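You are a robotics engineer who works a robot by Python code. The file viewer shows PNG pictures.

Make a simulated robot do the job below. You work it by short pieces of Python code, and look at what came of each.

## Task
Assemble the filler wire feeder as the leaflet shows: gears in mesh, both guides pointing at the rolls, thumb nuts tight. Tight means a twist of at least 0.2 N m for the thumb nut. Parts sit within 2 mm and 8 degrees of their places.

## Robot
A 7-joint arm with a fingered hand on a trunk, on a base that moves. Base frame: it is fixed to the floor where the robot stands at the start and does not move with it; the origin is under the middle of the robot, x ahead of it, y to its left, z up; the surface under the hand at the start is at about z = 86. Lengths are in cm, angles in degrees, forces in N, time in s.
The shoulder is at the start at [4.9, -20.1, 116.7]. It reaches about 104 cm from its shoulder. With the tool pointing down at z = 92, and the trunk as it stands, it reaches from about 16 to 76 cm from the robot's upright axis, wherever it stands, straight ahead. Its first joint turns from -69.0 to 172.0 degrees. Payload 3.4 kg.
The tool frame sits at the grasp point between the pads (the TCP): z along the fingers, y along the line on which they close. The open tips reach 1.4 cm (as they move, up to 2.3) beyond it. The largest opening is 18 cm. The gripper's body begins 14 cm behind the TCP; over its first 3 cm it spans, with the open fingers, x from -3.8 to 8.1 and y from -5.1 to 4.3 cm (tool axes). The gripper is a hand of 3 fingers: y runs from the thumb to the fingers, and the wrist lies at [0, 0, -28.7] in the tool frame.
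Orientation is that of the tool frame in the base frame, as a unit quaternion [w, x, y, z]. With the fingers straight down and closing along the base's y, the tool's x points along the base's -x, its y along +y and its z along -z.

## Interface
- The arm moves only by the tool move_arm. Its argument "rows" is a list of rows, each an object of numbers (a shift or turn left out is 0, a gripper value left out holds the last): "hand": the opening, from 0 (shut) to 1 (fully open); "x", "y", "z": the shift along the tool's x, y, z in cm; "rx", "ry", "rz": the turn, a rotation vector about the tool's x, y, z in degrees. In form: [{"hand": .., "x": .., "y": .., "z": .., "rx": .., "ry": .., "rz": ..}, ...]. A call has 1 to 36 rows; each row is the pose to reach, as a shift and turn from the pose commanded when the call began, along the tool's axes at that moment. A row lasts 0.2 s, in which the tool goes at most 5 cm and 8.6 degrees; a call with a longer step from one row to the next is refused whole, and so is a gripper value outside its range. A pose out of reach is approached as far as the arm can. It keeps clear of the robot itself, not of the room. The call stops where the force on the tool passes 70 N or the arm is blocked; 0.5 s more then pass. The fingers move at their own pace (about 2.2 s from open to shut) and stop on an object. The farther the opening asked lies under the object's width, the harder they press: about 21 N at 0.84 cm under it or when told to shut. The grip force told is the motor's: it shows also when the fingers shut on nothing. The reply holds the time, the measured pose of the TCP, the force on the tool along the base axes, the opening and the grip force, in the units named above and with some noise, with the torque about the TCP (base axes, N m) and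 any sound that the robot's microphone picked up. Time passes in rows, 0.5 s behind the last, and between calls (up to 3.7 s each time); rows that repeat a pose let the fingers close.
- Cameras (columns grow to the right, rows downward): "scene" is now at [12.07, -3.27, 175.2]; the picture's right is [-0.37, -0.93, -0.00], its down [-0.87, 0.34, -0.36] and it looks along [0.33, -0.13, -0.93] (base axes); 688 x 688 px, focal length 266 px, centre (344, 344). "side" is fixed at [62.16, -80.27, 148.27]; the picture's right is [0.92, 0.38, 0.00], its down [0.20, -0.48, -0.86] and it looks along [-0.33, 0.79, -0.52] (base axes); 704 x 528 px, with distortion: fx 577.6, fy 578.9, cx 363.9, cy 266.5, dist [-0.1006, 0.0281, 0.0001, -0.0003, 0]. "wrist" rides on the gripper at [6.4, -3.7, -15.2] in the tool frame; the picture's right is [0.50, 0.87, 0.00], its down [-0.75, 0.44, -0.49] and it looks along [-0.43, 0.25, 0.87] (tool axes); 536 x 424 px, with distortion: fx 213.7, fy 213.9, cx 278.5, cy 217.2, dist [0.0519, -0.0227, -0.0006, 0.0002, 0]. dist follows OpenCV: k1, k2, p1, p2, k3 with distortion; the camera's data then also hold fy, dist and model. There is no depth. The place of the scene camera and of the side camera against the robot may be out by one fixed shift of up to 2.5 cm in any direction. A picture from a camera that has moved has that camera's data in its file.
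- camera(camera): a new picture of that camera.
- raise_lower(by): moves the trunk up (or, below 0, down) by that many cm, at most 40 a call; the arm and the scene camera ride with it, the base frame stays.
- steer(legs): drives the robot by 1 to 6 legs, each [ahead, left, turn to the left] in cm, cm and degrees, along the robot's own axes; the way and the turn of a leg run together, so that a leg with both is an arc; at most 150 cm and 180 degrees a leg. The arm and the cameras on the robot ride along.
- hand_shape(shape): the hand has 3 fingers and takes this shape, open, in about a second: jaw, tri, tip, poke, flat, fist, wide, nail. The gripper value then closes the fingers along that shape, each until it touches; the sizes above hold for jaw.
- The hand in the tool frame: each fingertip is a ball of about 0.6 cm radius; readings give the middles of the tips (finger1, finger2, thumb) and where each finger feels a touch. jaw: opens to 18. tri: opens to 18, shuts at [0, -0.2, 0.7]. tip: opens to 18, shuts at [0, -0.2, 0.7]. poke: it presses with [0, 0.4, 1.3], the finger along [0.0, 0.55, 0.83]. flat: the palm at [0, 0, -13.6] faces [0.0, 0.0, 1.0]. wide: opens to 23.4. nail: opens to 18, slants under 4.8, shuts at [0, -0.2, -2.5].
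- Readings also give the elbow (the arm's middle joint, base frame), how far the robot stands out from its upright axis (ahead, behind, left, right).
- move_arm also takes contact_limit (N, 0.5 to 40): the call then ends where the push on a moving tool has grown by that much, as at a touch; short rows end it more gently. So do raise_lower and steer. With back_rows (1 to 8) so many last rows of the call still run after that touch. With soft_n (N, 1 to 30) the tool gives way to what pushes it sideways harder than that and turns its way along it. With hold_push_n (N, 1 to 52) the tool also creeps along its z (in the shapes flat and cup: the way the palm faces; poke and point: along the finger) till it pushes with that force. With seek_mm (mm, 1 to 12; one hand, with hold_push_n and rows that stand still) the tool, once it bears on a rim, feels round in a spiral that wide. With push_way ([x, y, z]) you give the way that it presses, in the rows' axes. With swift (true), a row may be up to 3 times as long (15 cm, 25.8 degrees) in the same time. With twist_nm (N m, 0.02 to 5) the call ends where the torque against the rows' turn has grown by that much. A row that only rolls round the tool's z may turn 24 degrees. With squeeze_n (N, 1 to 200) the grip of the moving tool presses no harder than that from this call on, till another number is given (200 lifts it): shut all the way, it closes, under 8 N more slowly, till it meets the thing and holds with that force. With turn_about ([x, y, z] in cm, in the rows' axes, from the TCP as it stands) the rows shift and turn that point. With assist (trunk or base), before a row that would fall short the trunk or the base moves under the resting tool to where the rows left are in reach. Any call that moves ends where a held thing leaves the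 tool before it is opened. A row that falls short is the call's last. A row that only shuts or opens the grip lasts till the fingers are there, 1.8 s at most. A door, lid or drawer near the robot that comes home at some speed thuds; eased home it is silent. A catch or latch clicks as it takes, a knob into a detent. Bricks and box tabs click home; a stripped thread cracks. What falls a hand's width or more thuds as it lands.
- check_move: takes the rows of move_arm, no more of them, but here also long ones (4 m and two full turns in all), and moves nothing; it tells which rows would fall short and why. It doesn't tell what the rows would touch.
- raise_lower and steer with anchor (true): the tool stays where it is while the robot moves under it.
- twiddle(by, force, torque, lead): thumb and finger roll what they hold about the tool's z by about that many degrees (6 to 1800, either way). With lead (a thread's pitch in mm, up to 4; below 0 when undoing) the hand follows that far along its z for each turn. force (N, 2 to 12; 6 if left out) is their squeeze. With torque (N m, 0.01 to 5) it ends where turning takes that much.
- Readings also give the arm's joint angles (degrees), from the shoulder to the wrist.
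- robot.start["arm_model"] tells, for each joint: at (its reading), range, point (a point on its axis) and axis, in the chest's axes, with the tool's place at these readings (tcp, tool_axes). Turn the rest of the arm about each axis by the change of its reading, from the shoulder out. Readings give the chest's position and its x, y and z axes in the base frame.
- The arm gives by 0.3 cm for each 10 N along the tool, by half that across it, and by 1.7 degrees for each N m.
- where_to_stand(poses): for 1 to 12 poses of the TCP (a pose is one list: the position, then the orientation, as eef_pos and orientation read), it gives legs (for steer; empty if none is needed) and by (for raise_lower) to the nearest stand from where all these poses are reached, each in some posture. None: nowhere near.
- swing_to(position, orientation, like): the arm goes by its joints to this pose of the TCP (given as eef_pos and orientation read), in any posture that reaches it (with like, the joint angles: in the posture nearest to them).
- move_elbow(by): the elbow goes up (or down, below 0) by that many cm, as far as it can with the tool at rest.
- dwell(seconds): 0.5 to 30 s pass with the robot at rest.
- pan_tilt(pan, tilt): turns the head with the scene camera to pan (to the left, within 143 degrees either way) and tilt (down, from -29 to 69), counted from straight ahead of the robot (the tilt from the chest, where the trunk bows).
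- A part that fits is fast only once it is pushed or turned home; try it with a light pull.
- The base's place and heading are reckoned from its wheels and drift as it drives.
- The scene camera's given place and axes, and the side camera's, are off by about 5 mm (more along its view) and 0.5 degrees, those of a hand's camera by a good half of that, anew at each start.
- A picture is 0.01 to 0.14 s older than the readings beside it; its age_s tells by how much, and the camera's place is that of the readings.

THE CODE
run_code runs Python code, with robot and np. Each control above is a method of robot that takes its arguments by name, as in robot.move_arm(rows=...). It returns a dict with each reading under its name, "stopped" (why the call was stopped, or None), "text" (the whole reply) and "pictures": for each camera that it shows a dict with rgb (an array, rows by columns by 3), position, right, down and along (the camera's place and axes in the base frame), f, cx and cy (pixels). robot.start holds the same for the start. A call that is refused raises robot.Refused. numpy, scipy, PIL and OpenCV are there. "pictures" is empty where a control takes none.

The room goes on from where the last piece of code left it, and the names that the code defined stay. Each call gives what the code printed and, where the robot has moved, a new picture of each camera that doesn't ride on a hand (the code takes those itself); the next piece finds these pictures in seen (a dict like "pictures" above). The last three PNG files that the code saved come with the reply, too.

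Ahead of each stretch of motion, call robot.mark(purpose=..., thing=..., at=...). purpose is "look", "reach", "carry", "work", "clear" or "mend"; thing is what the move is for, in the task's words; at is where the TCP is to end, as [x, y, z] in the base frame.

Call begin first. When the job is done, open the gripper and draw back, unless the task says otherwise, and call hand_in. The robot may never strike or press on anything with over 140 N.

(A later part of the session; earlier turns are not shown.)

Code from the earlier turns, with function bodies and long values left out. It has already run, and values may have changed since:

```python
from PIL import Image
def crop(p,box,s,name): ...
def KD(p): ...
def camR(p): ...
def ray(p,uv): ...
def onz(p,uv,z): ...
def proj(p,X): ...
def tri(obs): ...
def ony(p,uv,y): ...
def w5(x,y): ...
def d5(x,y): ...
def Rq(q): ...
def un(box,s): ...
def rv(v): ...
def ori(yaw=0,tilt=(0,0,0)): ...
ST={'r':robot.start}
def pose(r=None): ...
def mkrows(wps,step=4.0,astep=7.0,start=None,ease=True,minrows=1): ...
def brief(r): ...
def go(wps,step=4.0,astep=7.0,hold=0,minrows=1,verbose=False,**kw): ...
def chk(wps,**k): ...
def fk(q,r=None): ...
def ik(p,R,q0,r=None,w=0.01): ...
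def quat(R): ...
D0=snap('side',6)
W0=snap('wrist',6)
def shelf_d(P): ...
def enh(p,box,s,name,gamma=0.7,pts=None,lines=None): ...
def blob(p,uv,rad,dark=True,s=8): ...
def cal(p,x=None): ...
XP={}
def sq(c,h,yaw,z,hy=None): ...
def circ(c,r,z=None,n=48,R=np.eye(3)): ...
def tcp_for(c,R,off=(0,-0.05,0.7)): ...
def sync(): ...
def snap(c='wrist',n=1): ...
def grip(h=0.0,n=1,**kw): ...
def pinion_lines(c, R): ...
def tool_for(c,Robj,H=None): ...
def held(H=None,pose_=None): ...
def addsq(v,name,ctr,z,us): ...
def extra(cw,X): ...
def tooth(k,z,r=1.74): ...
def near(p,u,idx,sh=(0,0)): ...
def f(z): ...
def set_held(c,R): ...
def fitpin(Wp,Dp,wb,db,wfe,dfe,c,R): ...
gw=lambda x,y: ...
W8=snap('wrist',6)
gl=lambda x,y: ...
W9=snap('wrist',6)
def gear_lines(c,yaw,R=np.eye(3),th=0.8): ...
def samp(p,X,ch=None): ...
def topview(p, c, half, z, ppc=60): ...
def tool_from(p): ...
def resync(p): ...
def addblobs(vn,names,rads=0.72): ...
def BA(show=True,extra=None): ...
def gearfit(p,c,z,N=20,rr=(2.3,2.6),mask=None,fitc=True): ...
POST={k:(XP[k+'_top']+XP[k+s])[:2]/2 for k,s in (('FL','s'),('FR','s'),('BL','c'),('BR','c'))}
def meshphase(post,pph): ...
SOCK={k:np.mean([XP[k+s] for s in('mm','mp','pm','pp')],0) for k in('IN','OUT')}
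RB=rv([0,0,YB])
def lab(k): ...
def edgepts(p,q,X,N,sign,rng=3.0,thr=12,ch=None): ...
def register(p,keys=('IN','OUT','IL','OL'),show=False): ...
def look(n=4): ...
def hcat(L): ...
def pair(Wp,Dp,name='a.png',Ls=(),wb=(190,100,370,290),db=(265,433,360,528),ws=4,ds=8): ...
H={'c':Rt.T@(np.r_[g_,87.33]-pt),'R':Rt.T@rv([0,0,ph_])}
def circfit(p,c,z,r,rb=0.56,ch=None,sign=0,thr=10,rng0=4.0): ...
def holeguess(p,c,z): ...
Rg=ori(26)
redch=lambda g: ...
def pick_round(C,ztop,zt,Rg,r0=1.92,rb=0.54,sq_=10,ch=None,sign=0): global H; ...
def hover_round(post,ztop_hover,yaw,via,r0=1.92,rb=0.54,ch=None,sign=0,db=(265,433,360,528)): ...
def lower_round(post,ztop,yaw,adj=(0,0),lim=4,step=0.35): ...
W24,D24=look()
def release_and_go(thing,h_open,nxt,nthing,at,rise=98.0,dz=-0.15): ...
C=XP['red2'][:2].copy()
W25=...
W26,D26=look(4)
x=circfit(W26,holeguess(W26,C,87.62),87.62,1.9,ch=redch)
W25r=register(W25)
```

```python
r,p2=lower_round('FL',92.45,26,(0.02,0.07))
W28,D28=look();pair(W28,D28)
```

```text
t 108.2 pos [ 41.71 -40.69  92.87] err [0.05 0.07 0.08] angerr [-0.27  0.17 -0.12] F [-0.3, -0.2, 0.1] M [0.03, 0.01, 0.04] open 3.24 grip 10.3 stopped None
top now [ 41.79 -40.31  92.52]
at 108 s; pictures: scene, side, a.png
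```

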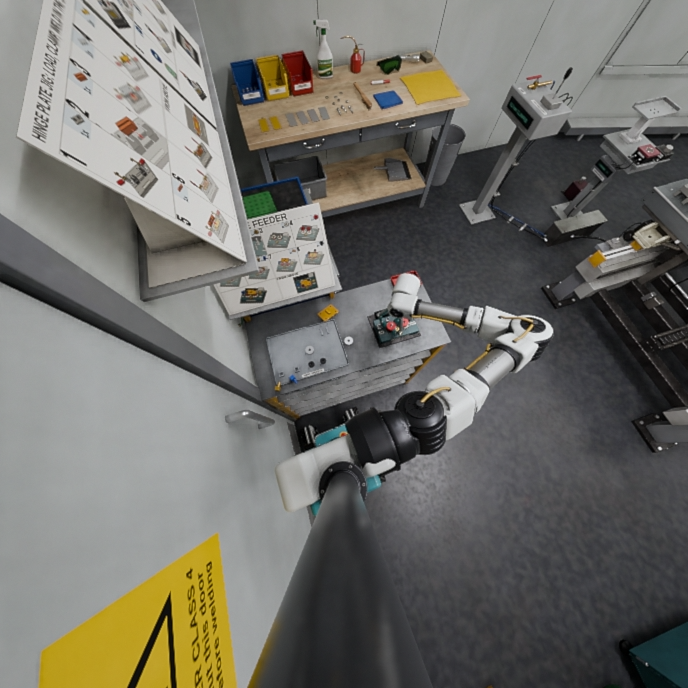

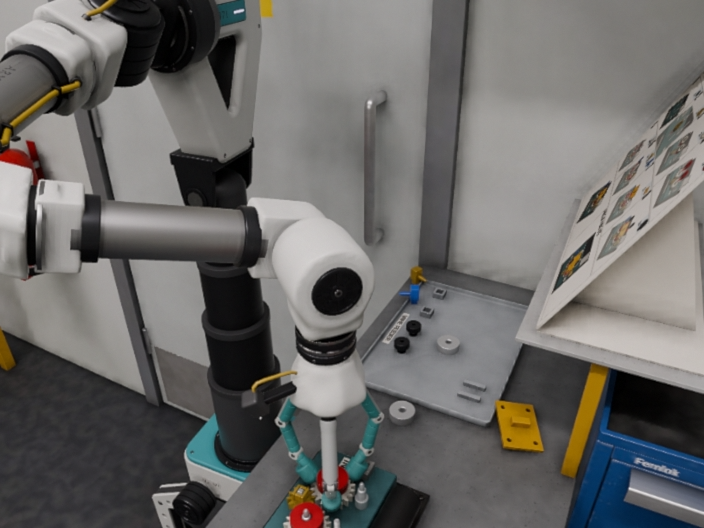

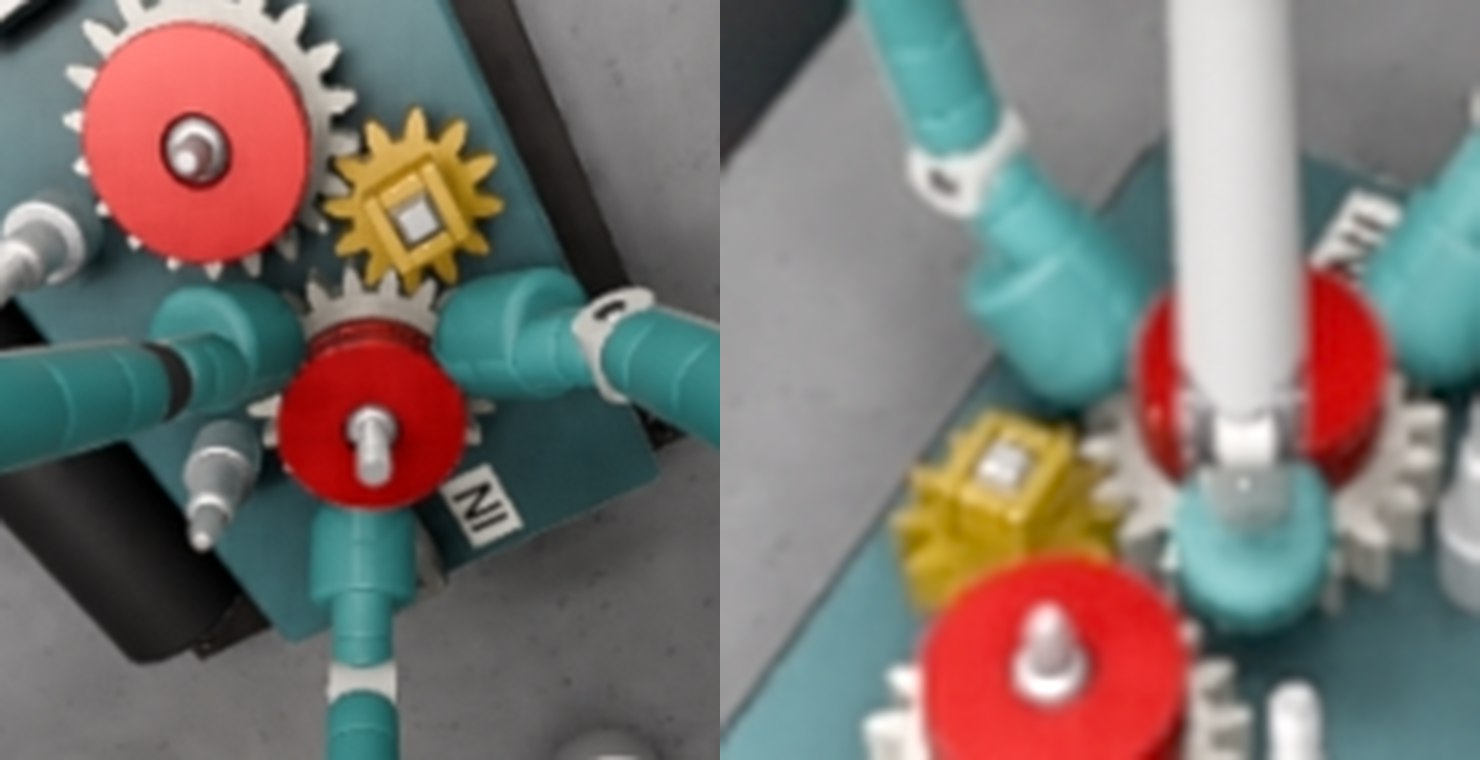

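```python
f_=un((0,0),2.5);b=un((105,20),9)
O=np.mean([POST[k] for k in POST],0)
def uvw(X): d=RB.T@(np.array(X)-np.r_[O,0]); return np.array([-d[1],d[0],X[2]])
for a_,b_ in [((510,83),(50,492)),((497,239),(342,680))]:
    X,e=tri([(cal(W8),f_(*a_)),(cal(W0),b(*b_))]); print(X,uvw(X),e)
print(uvw(onz(cal(W8),f_(372,28),X[2])),uvw(onz(cal(W8),f_(366,188),X[2])),{k:uvw(np.r_[POST[k],0]) for k in POST},{k:uvw(SOCK[k]) for k in SOCK})
C=XP['roll_out'][:2].copy(); Rg=ori(-8)
W29=release_and_go("second red drive roll",0.25,[((42.8,-32,97.5),ori(12),0.27),(np.r_[C+[-0.2,-1.5],92],Rg,0.27),(np.r_[C,89.7],Rg,0.27)],"first grey pressure roll",[44.1,-21.6,87.6])
W30,D30=look(4); resync(W30)
x=circfit(W30,holeguess(W30,C,87.25),87.25,1.9,sign=1)
pair(W30,D30,Ls=[circ(np.r_[x[:2],87.25],x[2]),circ(np.r_[x[:2],87.25],x[3])],db=(280,458,365,528),ds=9)
```

```text
[ 47.12 -52.27  90.45] [ 8.4   4.25 90.45] [0.022710274647227684, 0.022710274647227996]
[ 47.26 -48.01  90.64] [ 4.15  4.09 90.64] [0.09716752656268063, 0.09716752656268401]
[ 8.27  7.99 90.64] [ 4.24  8.   90.64] {'FL': array([-3.  , -1.98,  0.  ]), 'FR': array([ 3.04, -1.95,  0.  ]), 'BL': array([-3.01,  1.96,  0.  ]), 'BR': array([2.97, 1.97, 0.  ])} {'IN': array([-7.45, -0.02, 90.93]), 'OUT': array([ 7.37,  0.03, 90.92])}
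t 109.2 pos [ 41.78 -40.74  92.63] err [ 0.12  0.02 -0.01] angerr [-0.27  0.17 -0.12] F [0.2, -0.1, -0.5] M [0.03, 0.0, -0.02] open 4.5 grip 0.0 stopped None
t 110.6 pos [ 41.67 -40.02  97.9 ] err [ 0.01 -0.06 -0.1 ] angerr [-0.27  0.17 -0.12] F [-0.2, 0.3, -0.1] M [-0.02, 0.0, 0.02] open 4.55 grip 0.1 stopped None
tool [ 41.66 -40.01  98.07] [ 41.67 -40.02  97.9 ]
t 112.5 pos [ 44.15 -21.66  90.13] err [ 0.05 -0.01  0.43] angerr [ 0.34 -0.02 -0.15] F [-0.3, -0.3, 0.3] M [0.02, -0.01, 0.01] open 4.84 grip 0.1 stopped None
tool [ 44.15 -21.78  90.04] [ 44.15 -21.66  90.13]
circ [ 44.04 -21.74   1.89   0.53] n 72 72 mad 0.15
at 113 s; pictures: scene, side, a.png
```

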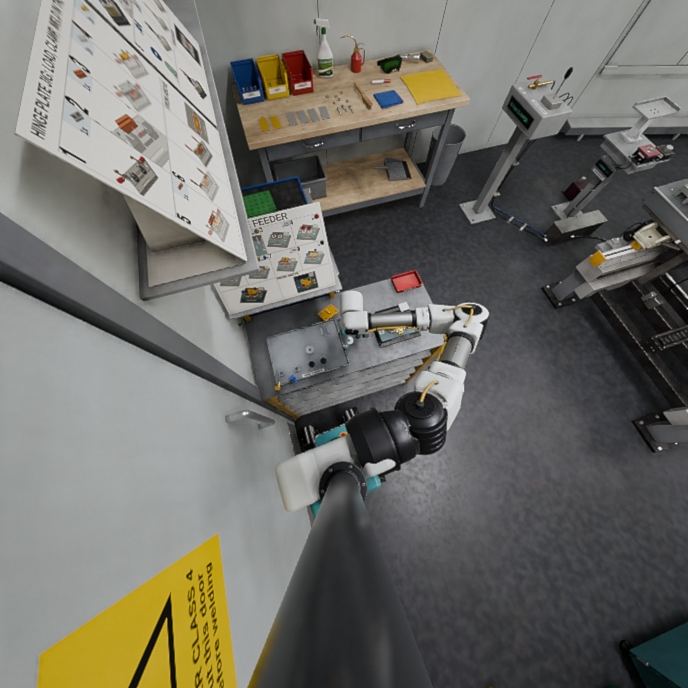

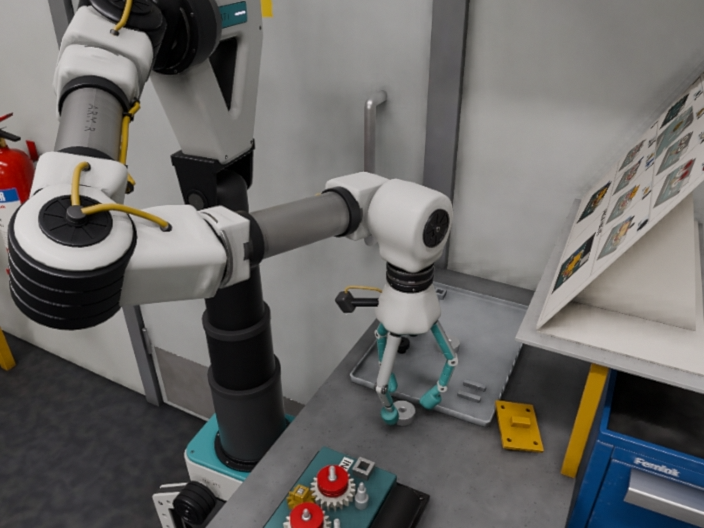

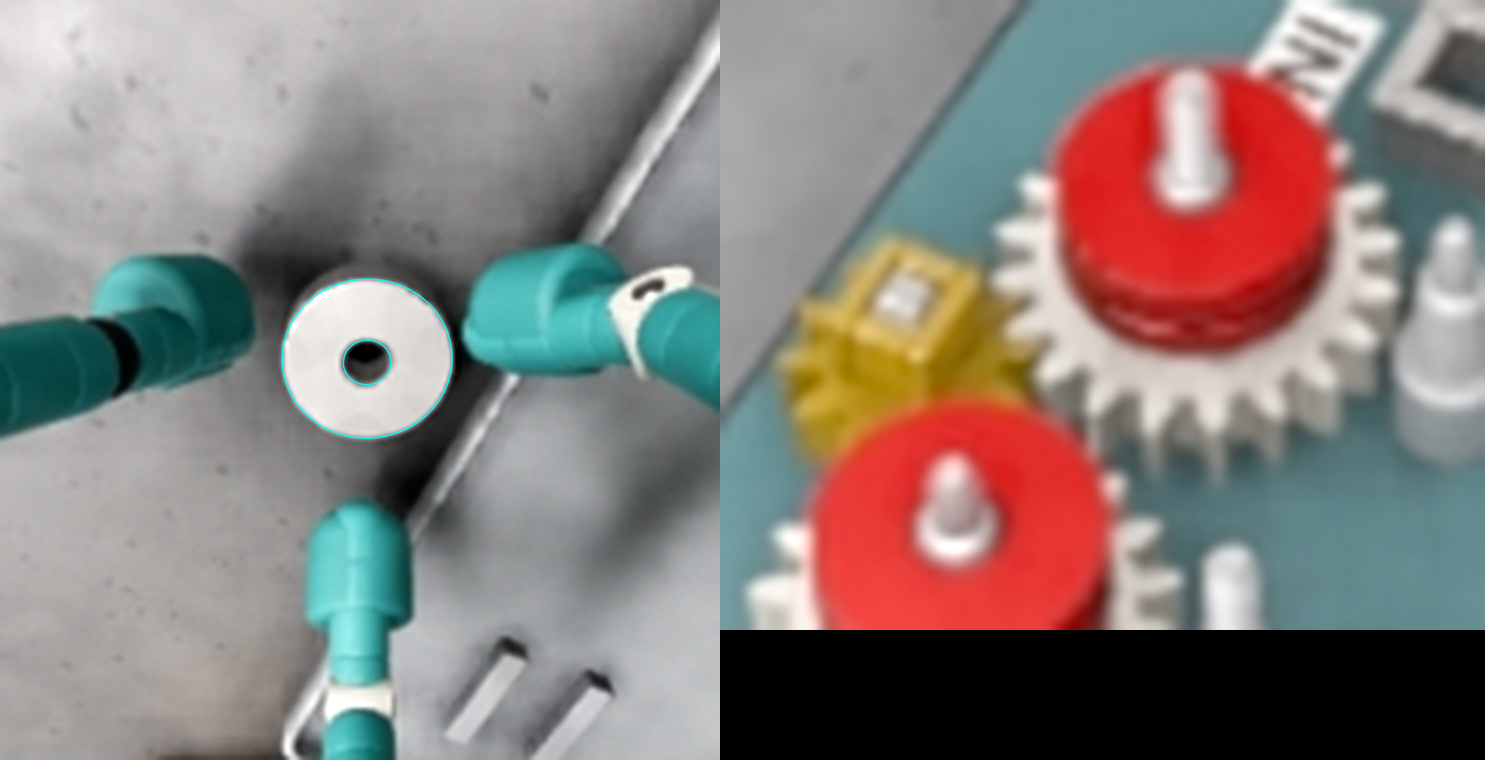

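```python
if pick_round(x[:2]+[0.0,0.03],87.25,87.65,Rg,r0=1.89,sign=1):
    robot.mark(purpose="carry",thing="first grey pressure roll",at=[45.2,-46.7,93.0])
    W31,D31=hover_round('BR',94.4+0.6+1.4,-34,[((44.5,-26,96),ori(-15)),((45,-36,98.6),ori(-28))],r0=1.89,sign=1,db=(290,433,385,528))
```

```text
t 114.5 pos [ 44.04 -21.66  87.49] err [ 0.    0.05 -0.16] angerr [ 0.2  -0.36  0.2 ] F [1.4, 0.2, 0.6] M [-0.01, -0.01, -0.02] open 4.84 grip 0.0 stopped None
circ [ 44.08 -21.58   1.89   0.53] n 72 72 mad 0.12
t 115.7 pos [ 44.05 -21.66  87.47] err [ 0.01  0.05 -0.18] angerr [ 0.09 -0.35  0.2 ] F [-0.5, -0.2, 0.3] M [0.0, -0.01, -0.03] open 3.5 grip 10.0 stopped None
[[2.12, 1.09, 0.68], [-1.97, 1.07, 0.7], [0.0, -2.14, 0.71]] ['touch: [[1.73, 0.91, 0.74], [-1.55, 0.95, 0.71], [-0.12, -1.69, 0.56]]']
circ [ 44.14 -21.58   1.9    0.53] n 57 72 mad 0.12
tool [ 44.16 -21.58  87.45] [ 44.05 -21.66  87.47]
held [ 0.02 -0.    0.2 ]
t 118.5 pos [ 45.2  -46.68  96.75] err [-0.06  0.02  0.15] angerr [-0.07 -0.22  0.03] F [0.4, -1.0, -1.4] M [-0.01, 0.0, 0.05] open 3.49 grip 9.3 stopped None
reg [ 0.17  0.06  0.16 -0.01  0.02  0.09] n 96 mad 0.25
circ [ 45.27 -46.53   1.88   0.53] n 49 72 mad 0.12
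pred [ 45.26 -46.53  96.38] post [ 45.24 -46.69]
at 118 s; pictures: scene, side, a.png
```

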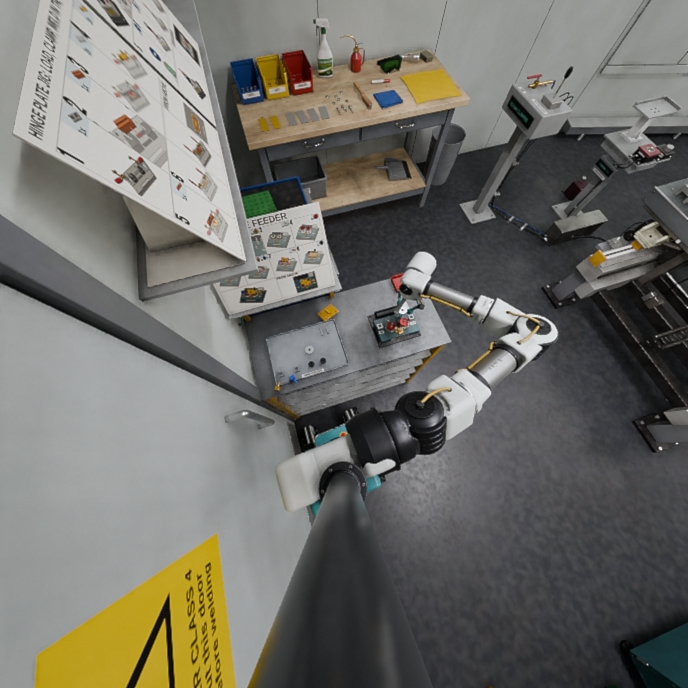

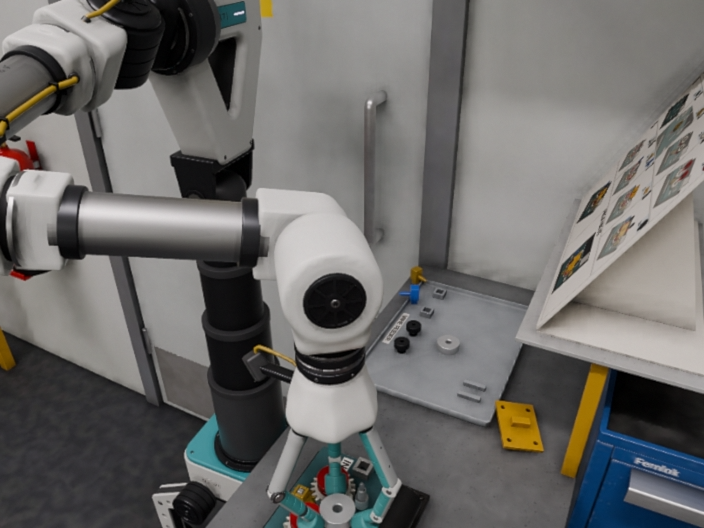

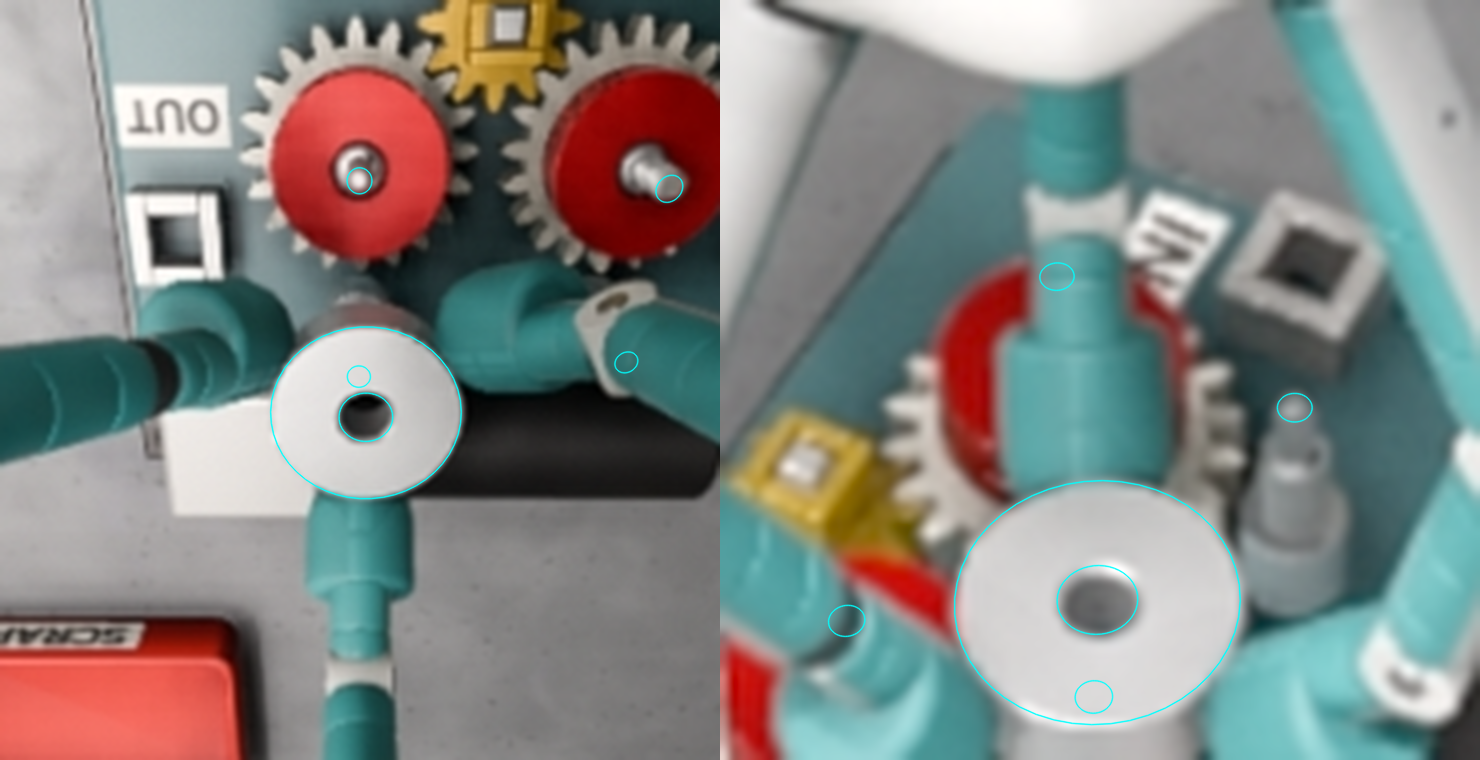

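```python
r,p2=lower_round('BR',92.5,-34,(0.0,0.0))
W32,D32=look();pair(W32,D32,db=(290,433,385,528))
```

```text
t 121.4 pos [ 45.16 -46.78  92.86] err [-0.08 -0.07  0.16] angerr [-0.01  0.36  0.03] F [-0.4, 0.6, -1.0] M [0.01, -0.03, 0.0] open 3.48 grip 10.0 stopped None
top now [ 45.16 -46.76  92.66]
at 121 s; pictures: scene, side, a.png
```

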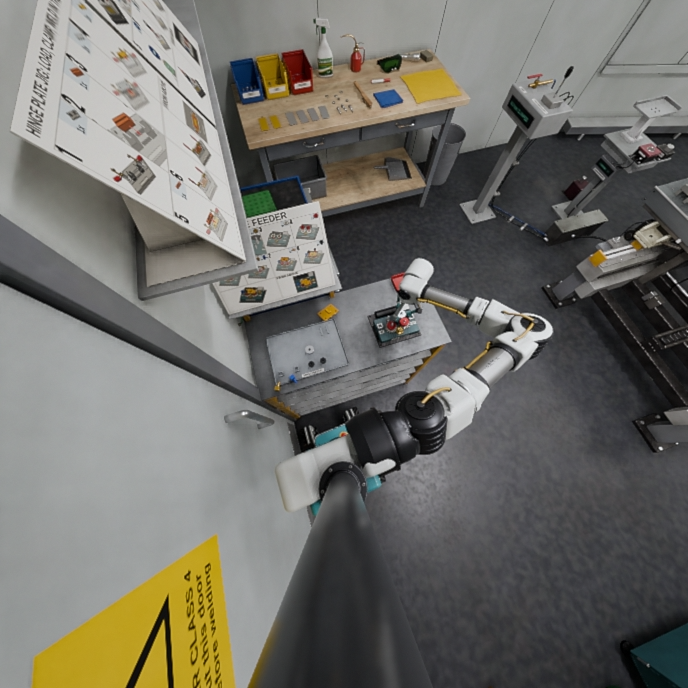

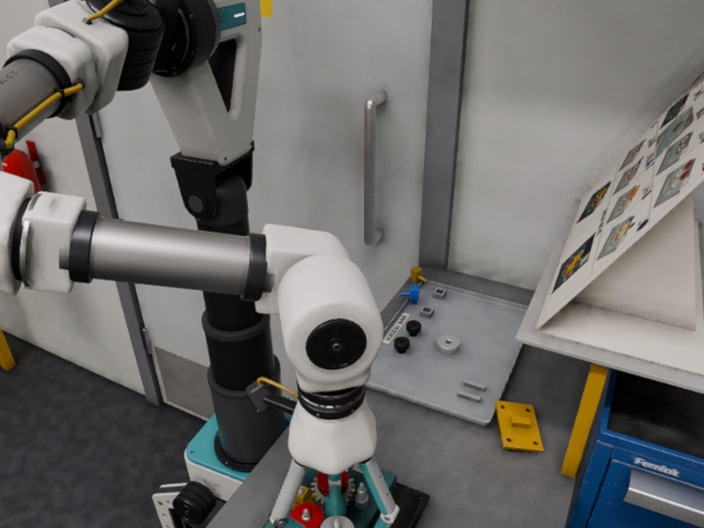

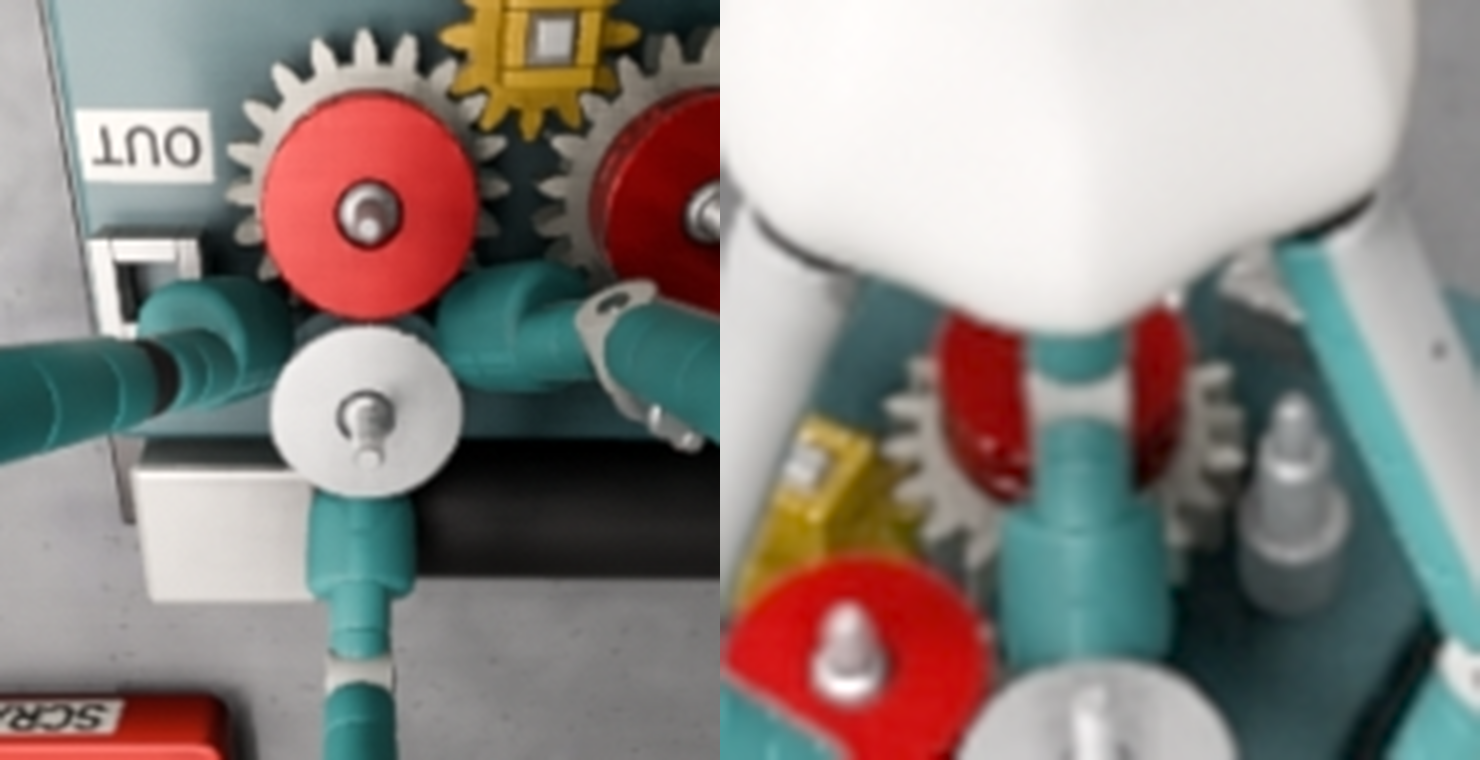

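```python
C=XP['roll_in'][:2].copy(); Rg=ori(-34)
W33=release_and_go("first grey pressure roll",0.24,[((45.4,-32,98),Rg,0.27),(np.r_[C+[-0.1,-3],93],Rg,0.27),(np.r_[C,90.0],Rg,0.27)],"second grey pressure roll",[46.2,-4.1,88.0],dz=-0.05)
W34,D34=look(4); resync(W34)
x=circfit(W34,holeguess(W34,C,87.62),87.62,1.89,sign=1)
pair(W34,D34,Ls=[circ(np.r_[x[:2],87.62],x[2]),circ(np.r_[x[:2],87.62],x[3])],db=(280,458,365,528),ds=9)
```

```text
t 122.7 pos [ 45.19 -46.8   92.72] err [-0.05 -0.09  0.07] angerr [0.13 0.44 0.03] F [-0.8, 0.2, 0.5] M [-0.01, 0.0, 0.01] open 4.24 grip 0.0 stopped None
t 124.1 pos [ 45.07 -46.12  98.02] err [-0.17 -0.21  0.02] angerr [-0.01  0.36  0.03] F [-0.2, 0.4, 0.3] M [0.04, -0.02, -0.02] open 4.27 grip 0.2 stopped None
tool [ 45.03 -46.14  98.  ] [ 45.07 -46.12  98.02]
t 127.0 pos [46.58 -3.83 90.1 ] err [0.4  0.24 0.1 ] angerr [-0.03 -0.11 -0.08] F [0.8, 0.1, 0.1] M [-0.01, 0.04, 0.0] open 4.81 grip 0.1 stopped None
tool [46.53 -3.8  90.16] [46.58 -3.83 90.1 ]
circ [46.09 -3.96  1.89  0.53] n 72 72 mad 0.11
at 127 s; pictures: scene, side, a.png
```

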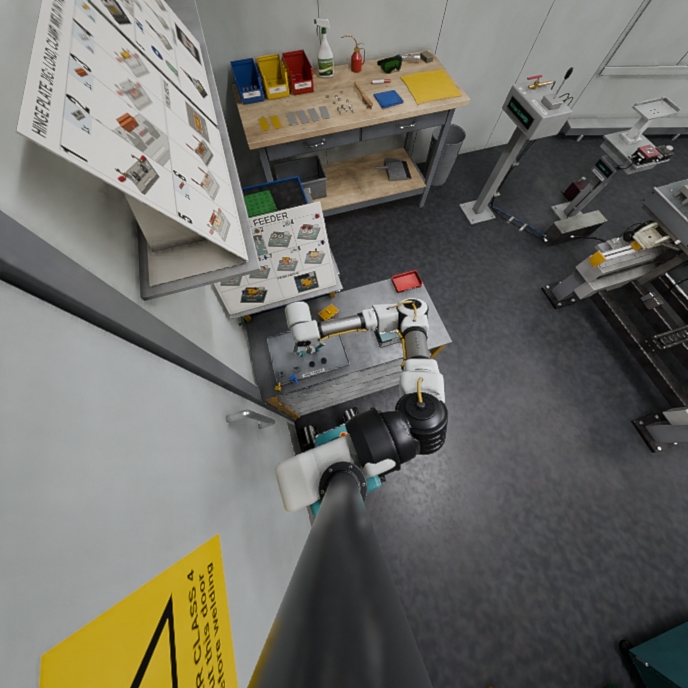

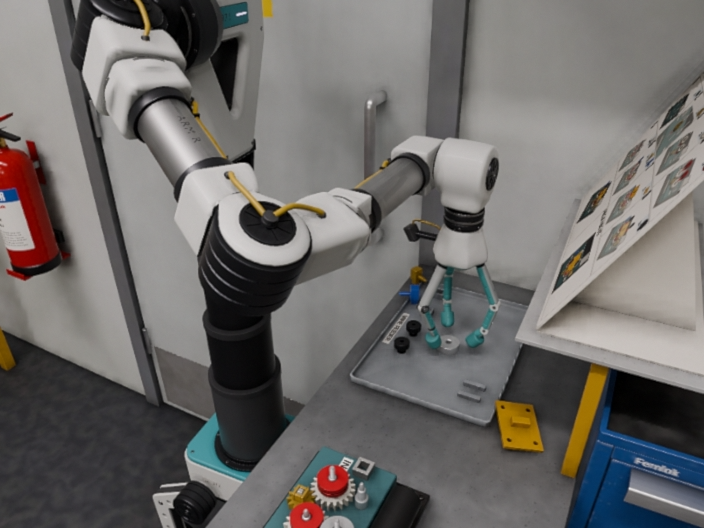

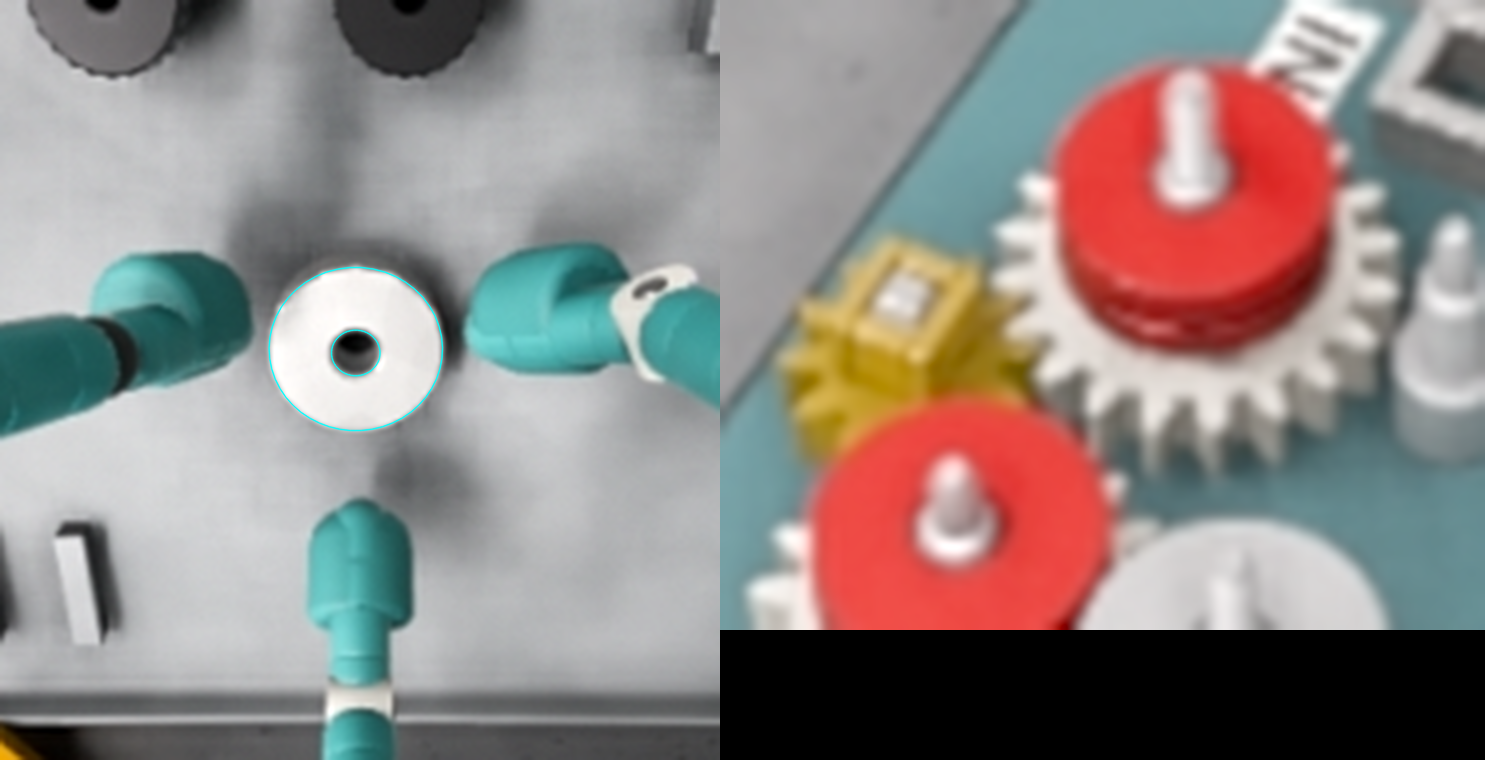

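```python
if pick_round(x[:2]+[0.05,0.0],87.62,88.05,Rg,r0=1.89,sign=1):
    robot.mark(purpose="carry",thing="second grey pressure roll",at=[45.7,-40.7,93.0])
    W35,D35=hover_round('BL',93.6+0.7+1.4,-34,[((46,-12,94.5),Rg),((45.7,-31,98.2),Rg)],r0=1.89,sign=1,db=(310,433,405,528))
```

```text
t 128.6 pos [46.16 -4.06 88.08] err [ 0.02 -0.1   0.03] angerr [ 0.08 -0.14 -0.08] F [0.1, 0.1, -0.4] M [0.0, -0.01, -0.01] open 4.81 grip 0.1 stopped None
circ [46.13 -4.    1.89  0.53] n 72 72 mad 0.14
t 129.9 pos [46.16 -4.07 88.04] err [ 0.02 -0.11 -0.01] angerr [ 0.11 -0.03 -0.08] F [0.8, -0.2, -0.3] M [0.0, -0.04, -0.02] open 3.41 grip 6.9 stopped None
[[2.13, 1.27, 0.68], [-2.07, 1.06, 0.72], [0.04, -2.03, 0.6]] ['touch: [[1.77, 1.13, 0.67], [-1.69, 1.0, 0.71], [0.1, -1.77, 0.62]]']
circ [46.2  -3.96  1.89  0.53] n 61 72 mad 0.12
tool [46.12 -4.07 87.95] [46.16 -4.07 88.04]
held [-0.    0.13  0.33]
t 133.1 pos [ 45.45 -40.77  95.96] err [-0.13  0.06 -0.07] angerr [-0.11  0.03  0.03] F [0.3, 1.0, -1.2] M [-0.05, -0.01, 0.02] open 3.36 grip 10.2 stopped None
reg [ 0.06 -0.01  0.1   0.03  0.04  0.1 ] n 87 mad 0.25
circ [ 45.69 -40.56   1.9    0.53] n 59 72 mad 0.16
pred [ 45.63 -40.6   95.57] post [ 45.65 -40.72]
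at 133 s; pictures: scene, side, a.png
```

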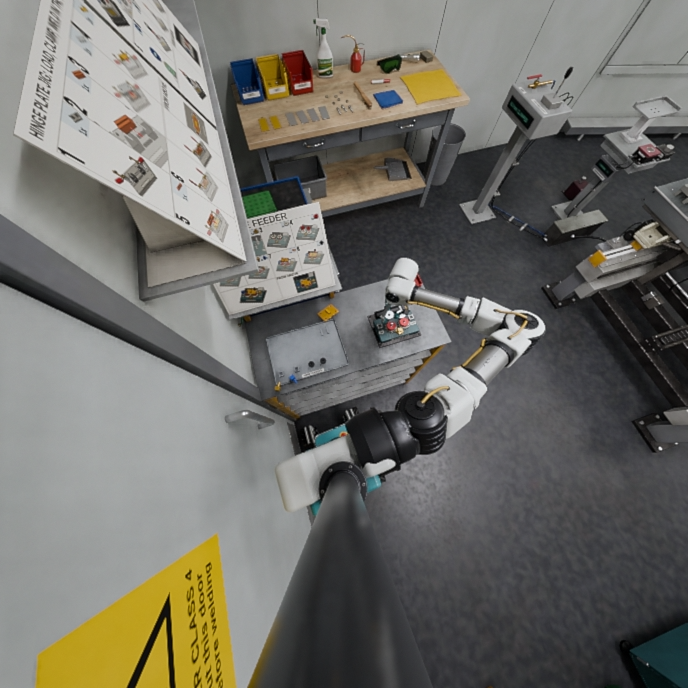

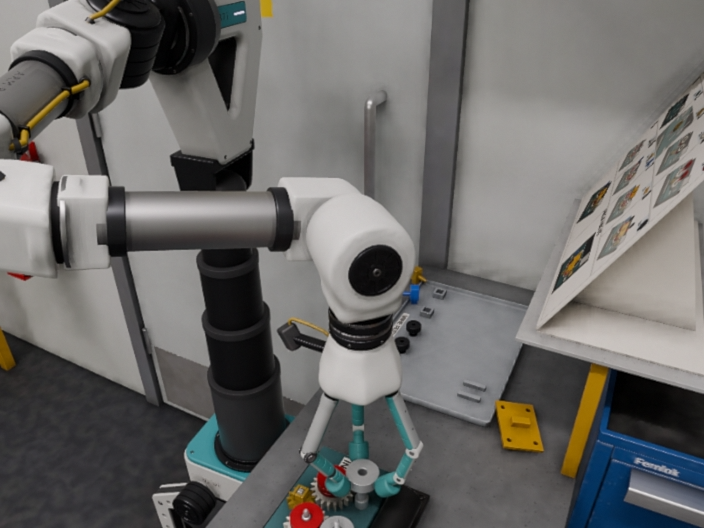

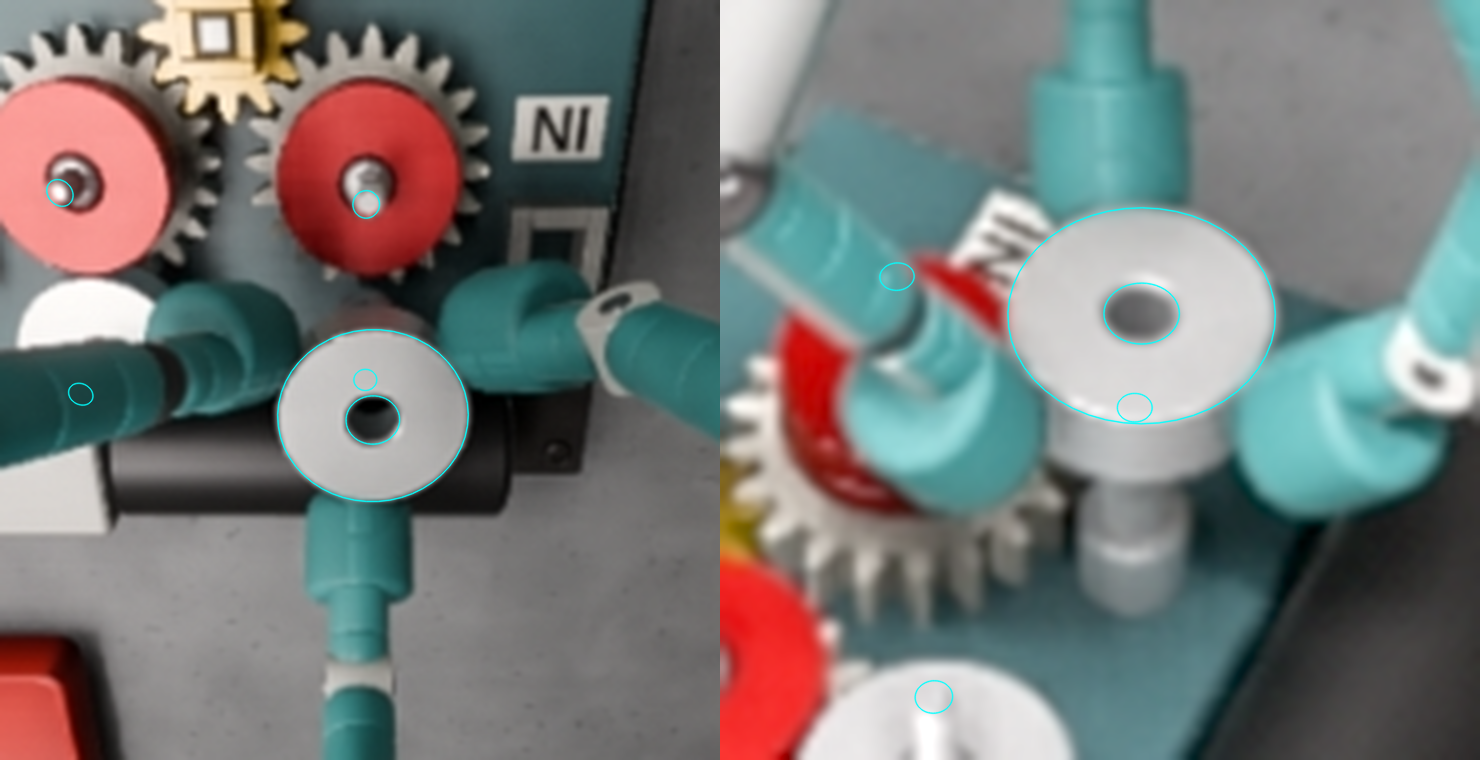

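```python
r,p2=lower_round('BL',92.5,-34,(0.0,0.0))
W36,D36=look();pair(W36,D36,db=(310,433,405,528))
A=enh(D0,(395,255,440,310),14,None,gamma=0.8);B=enh(W9,(470,125,536,235),7,None,gamma=0.7);C_=enh(W8,(215,360,255,405),14,None)
Image.fromarray(hcat([A,B,C_])).save('b.png')
```

```text
t 135.5 pos [ 45.38 -40.94  93.  ] err [-0.14 -0.07  0.17] angerr [-0.11  0.03  0.03] F [0.9, 1.5, 0.3] M [0.06, 0.02, 0.03] open 3.25 grip 10.2 stopped None
top now [ 45.51 -40.79  92.67]
at 135 s; pictures: scene, side, a.png, b.png
```

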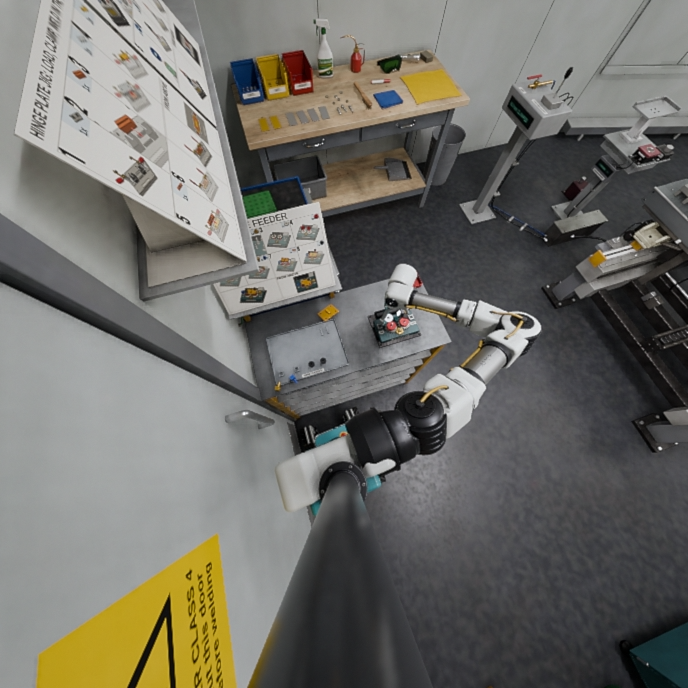

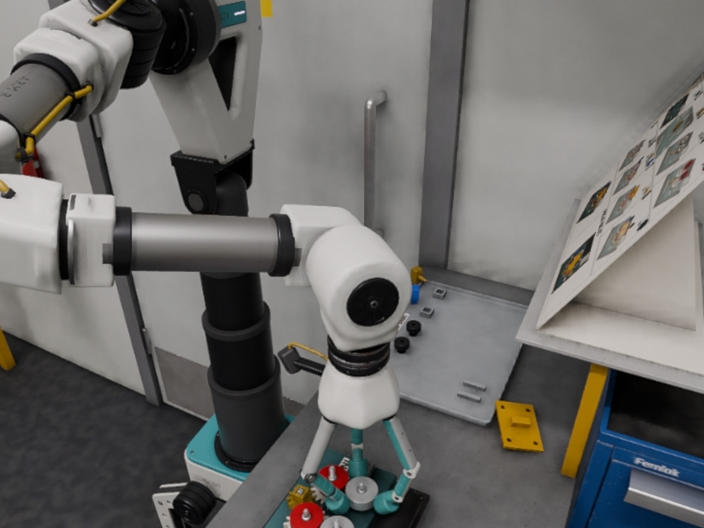

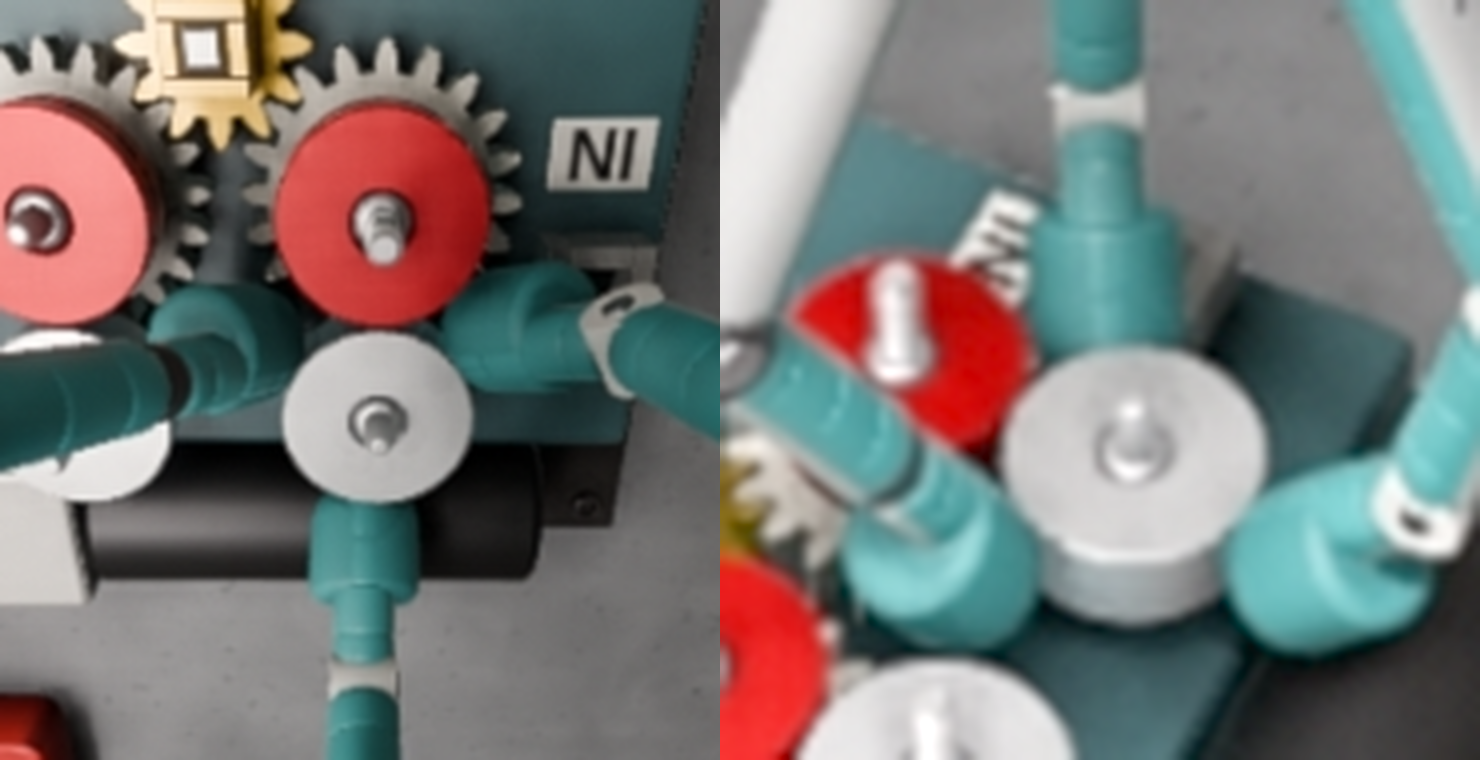

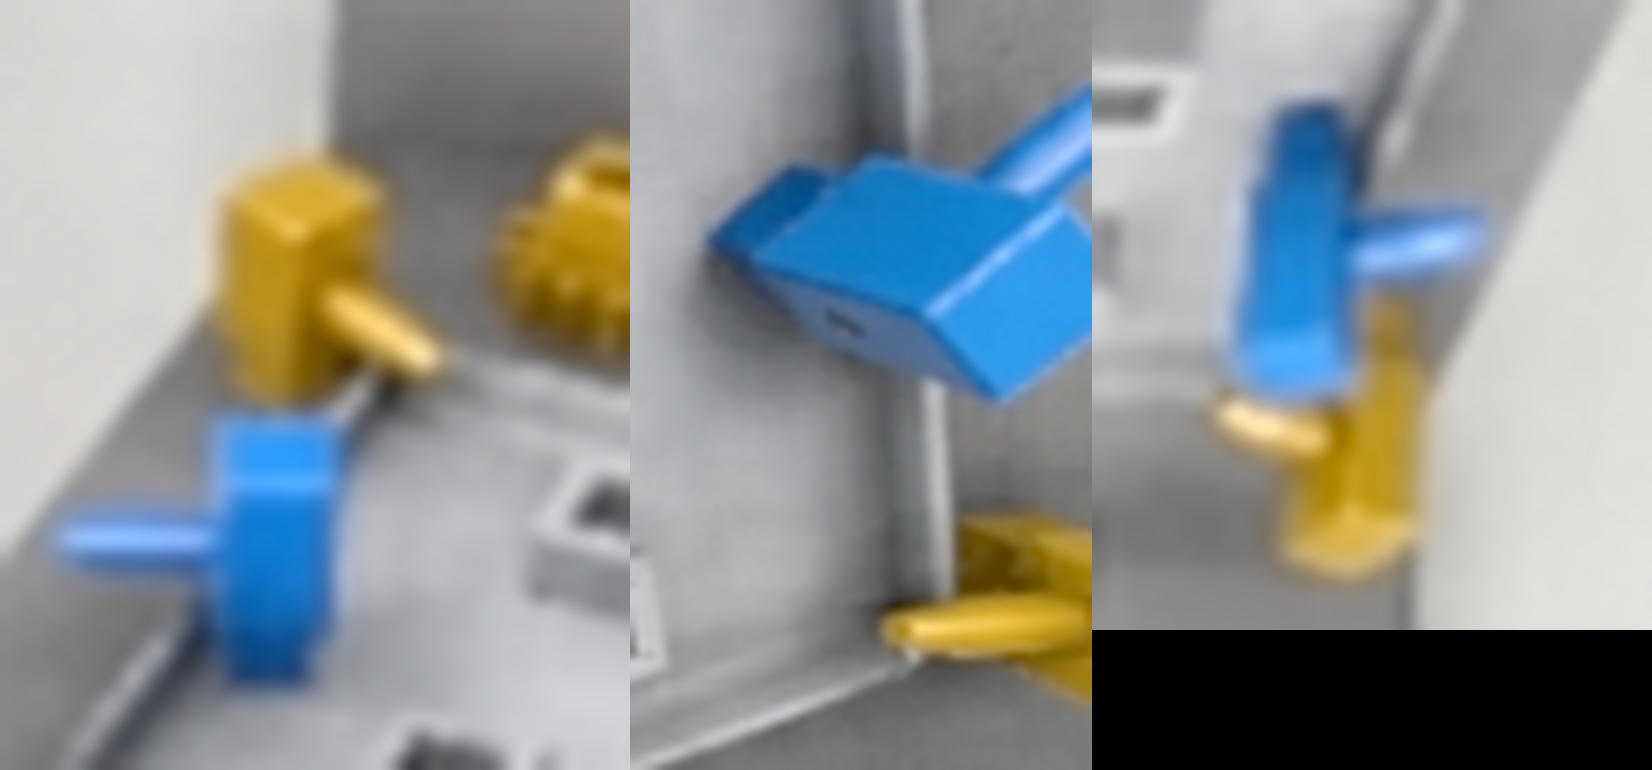

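```python
print(robot.check_move(rows=mkrows([(np.r_[ST['cmd'][0][:2],99],ori(-34)),((43,-45,99),ori(40)),((43,-51.4,96),ori(116)),((43,-51.4,93.2),ori(116))],step=5,astep=8)[0])['text'])
BLU=XP['blueT'].copy(); azb=201.0
def dirv(a): return np.array([np.cos(np.radians(a)),np.sin(np.radians(a)),0])
Rg=ori(azb-210); hb=BLU-0.5*dirv(azb)
W37=release_and_go("second grey pressure roll",0.235,[((43.5,-28,98),ori(-28),0.18),(np.r_[hb[:2]+[0.8,-4],94.5],Rg,0.18),(np.r_[hb[:2],92.3],Rg,0.18)],"blue inlet guide",[37.0,6.7,89.7],dz=-0.05)
W38,D38=look(5); resync(W38)
def guide_lines(c,R):
    # c: centre of the top face; R: x along the nozzle
    L=[sq([0,0],0.75,0,0,0.85),sq([0,0],0.75,0,-2.45,0.85),sq([0,0],0.55,0,-3.58)]
    for sx in(1,-1):
        for sy in(1,-1): L.append(np.array([[sx*.75,sy*.85,0],[sx*.75,sy*.85,-2.45]]))
    L.append(np.array([[0.75,0,-1.47],[2.87,0,-1.47]]))
    return [c+l@R.T for l in L]
Ls=guide_lines(BLU,rv([0,0,azb]))
wb=(245,140,320,225);db=(392,270,437,315)
pair(W38,D38,'a.png',wb=wb,ws=9,db=db,ds=16);pair(W38,D38,'b.png',Ls,wb=wb,ws=9,db=db,ds=16)
```

```text
would fall short: row 21, 22 (row 21: joint 7 at its end (1 is at the shoulder); short by 0.6 cm and 6.0 degrees; another posture of the arm reaches the last pose; with assist the robot looks for a place from which the rows are in reach)
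fingertips at the last pose, as now bent (base frame): [[42.6, -54.0, 92.7], [40.8, -50.3, 92.6], [44.6, -50.7, 92.7]]
t 136.8 pos [ 45.39 -41.04  92.9 ] err [-0.13 -0.17  0.12] angerr [-0.11  0.03  0.03] F [0.1, 0.2, 0.3] M [0.04, -0.02, 0.01] open 4.26 grip 0.1 stopped None
t 138.1 pos [ 45.39 -40.3   98.23] err [-0.13 -0.23  0.23] angerr [-0.11  0.03  0.03] F [-0.2, -0.4, 0.0] M [-0.03, 0.03, 0.0] open 4.31 grip 0.1 stopped None
tool [ 45.4  -40.29  98.12] [ 45.39 -40.3   98.23]
t 141.5 pos [37.07  6.74 92.49] err [ 0.02 -0.    0.19] angerr [ 0.21 -0.25 -0.18] F [0.7, 0.4, 0.2] M [0.0, 0.0, 0.04] open 3.25 grip 0.0 stopped None
tool [37.17  6.82 92.5 ] [37.07  6.74 92.49]
at 141 s; pictures: scene, side, a.png, b.png
```

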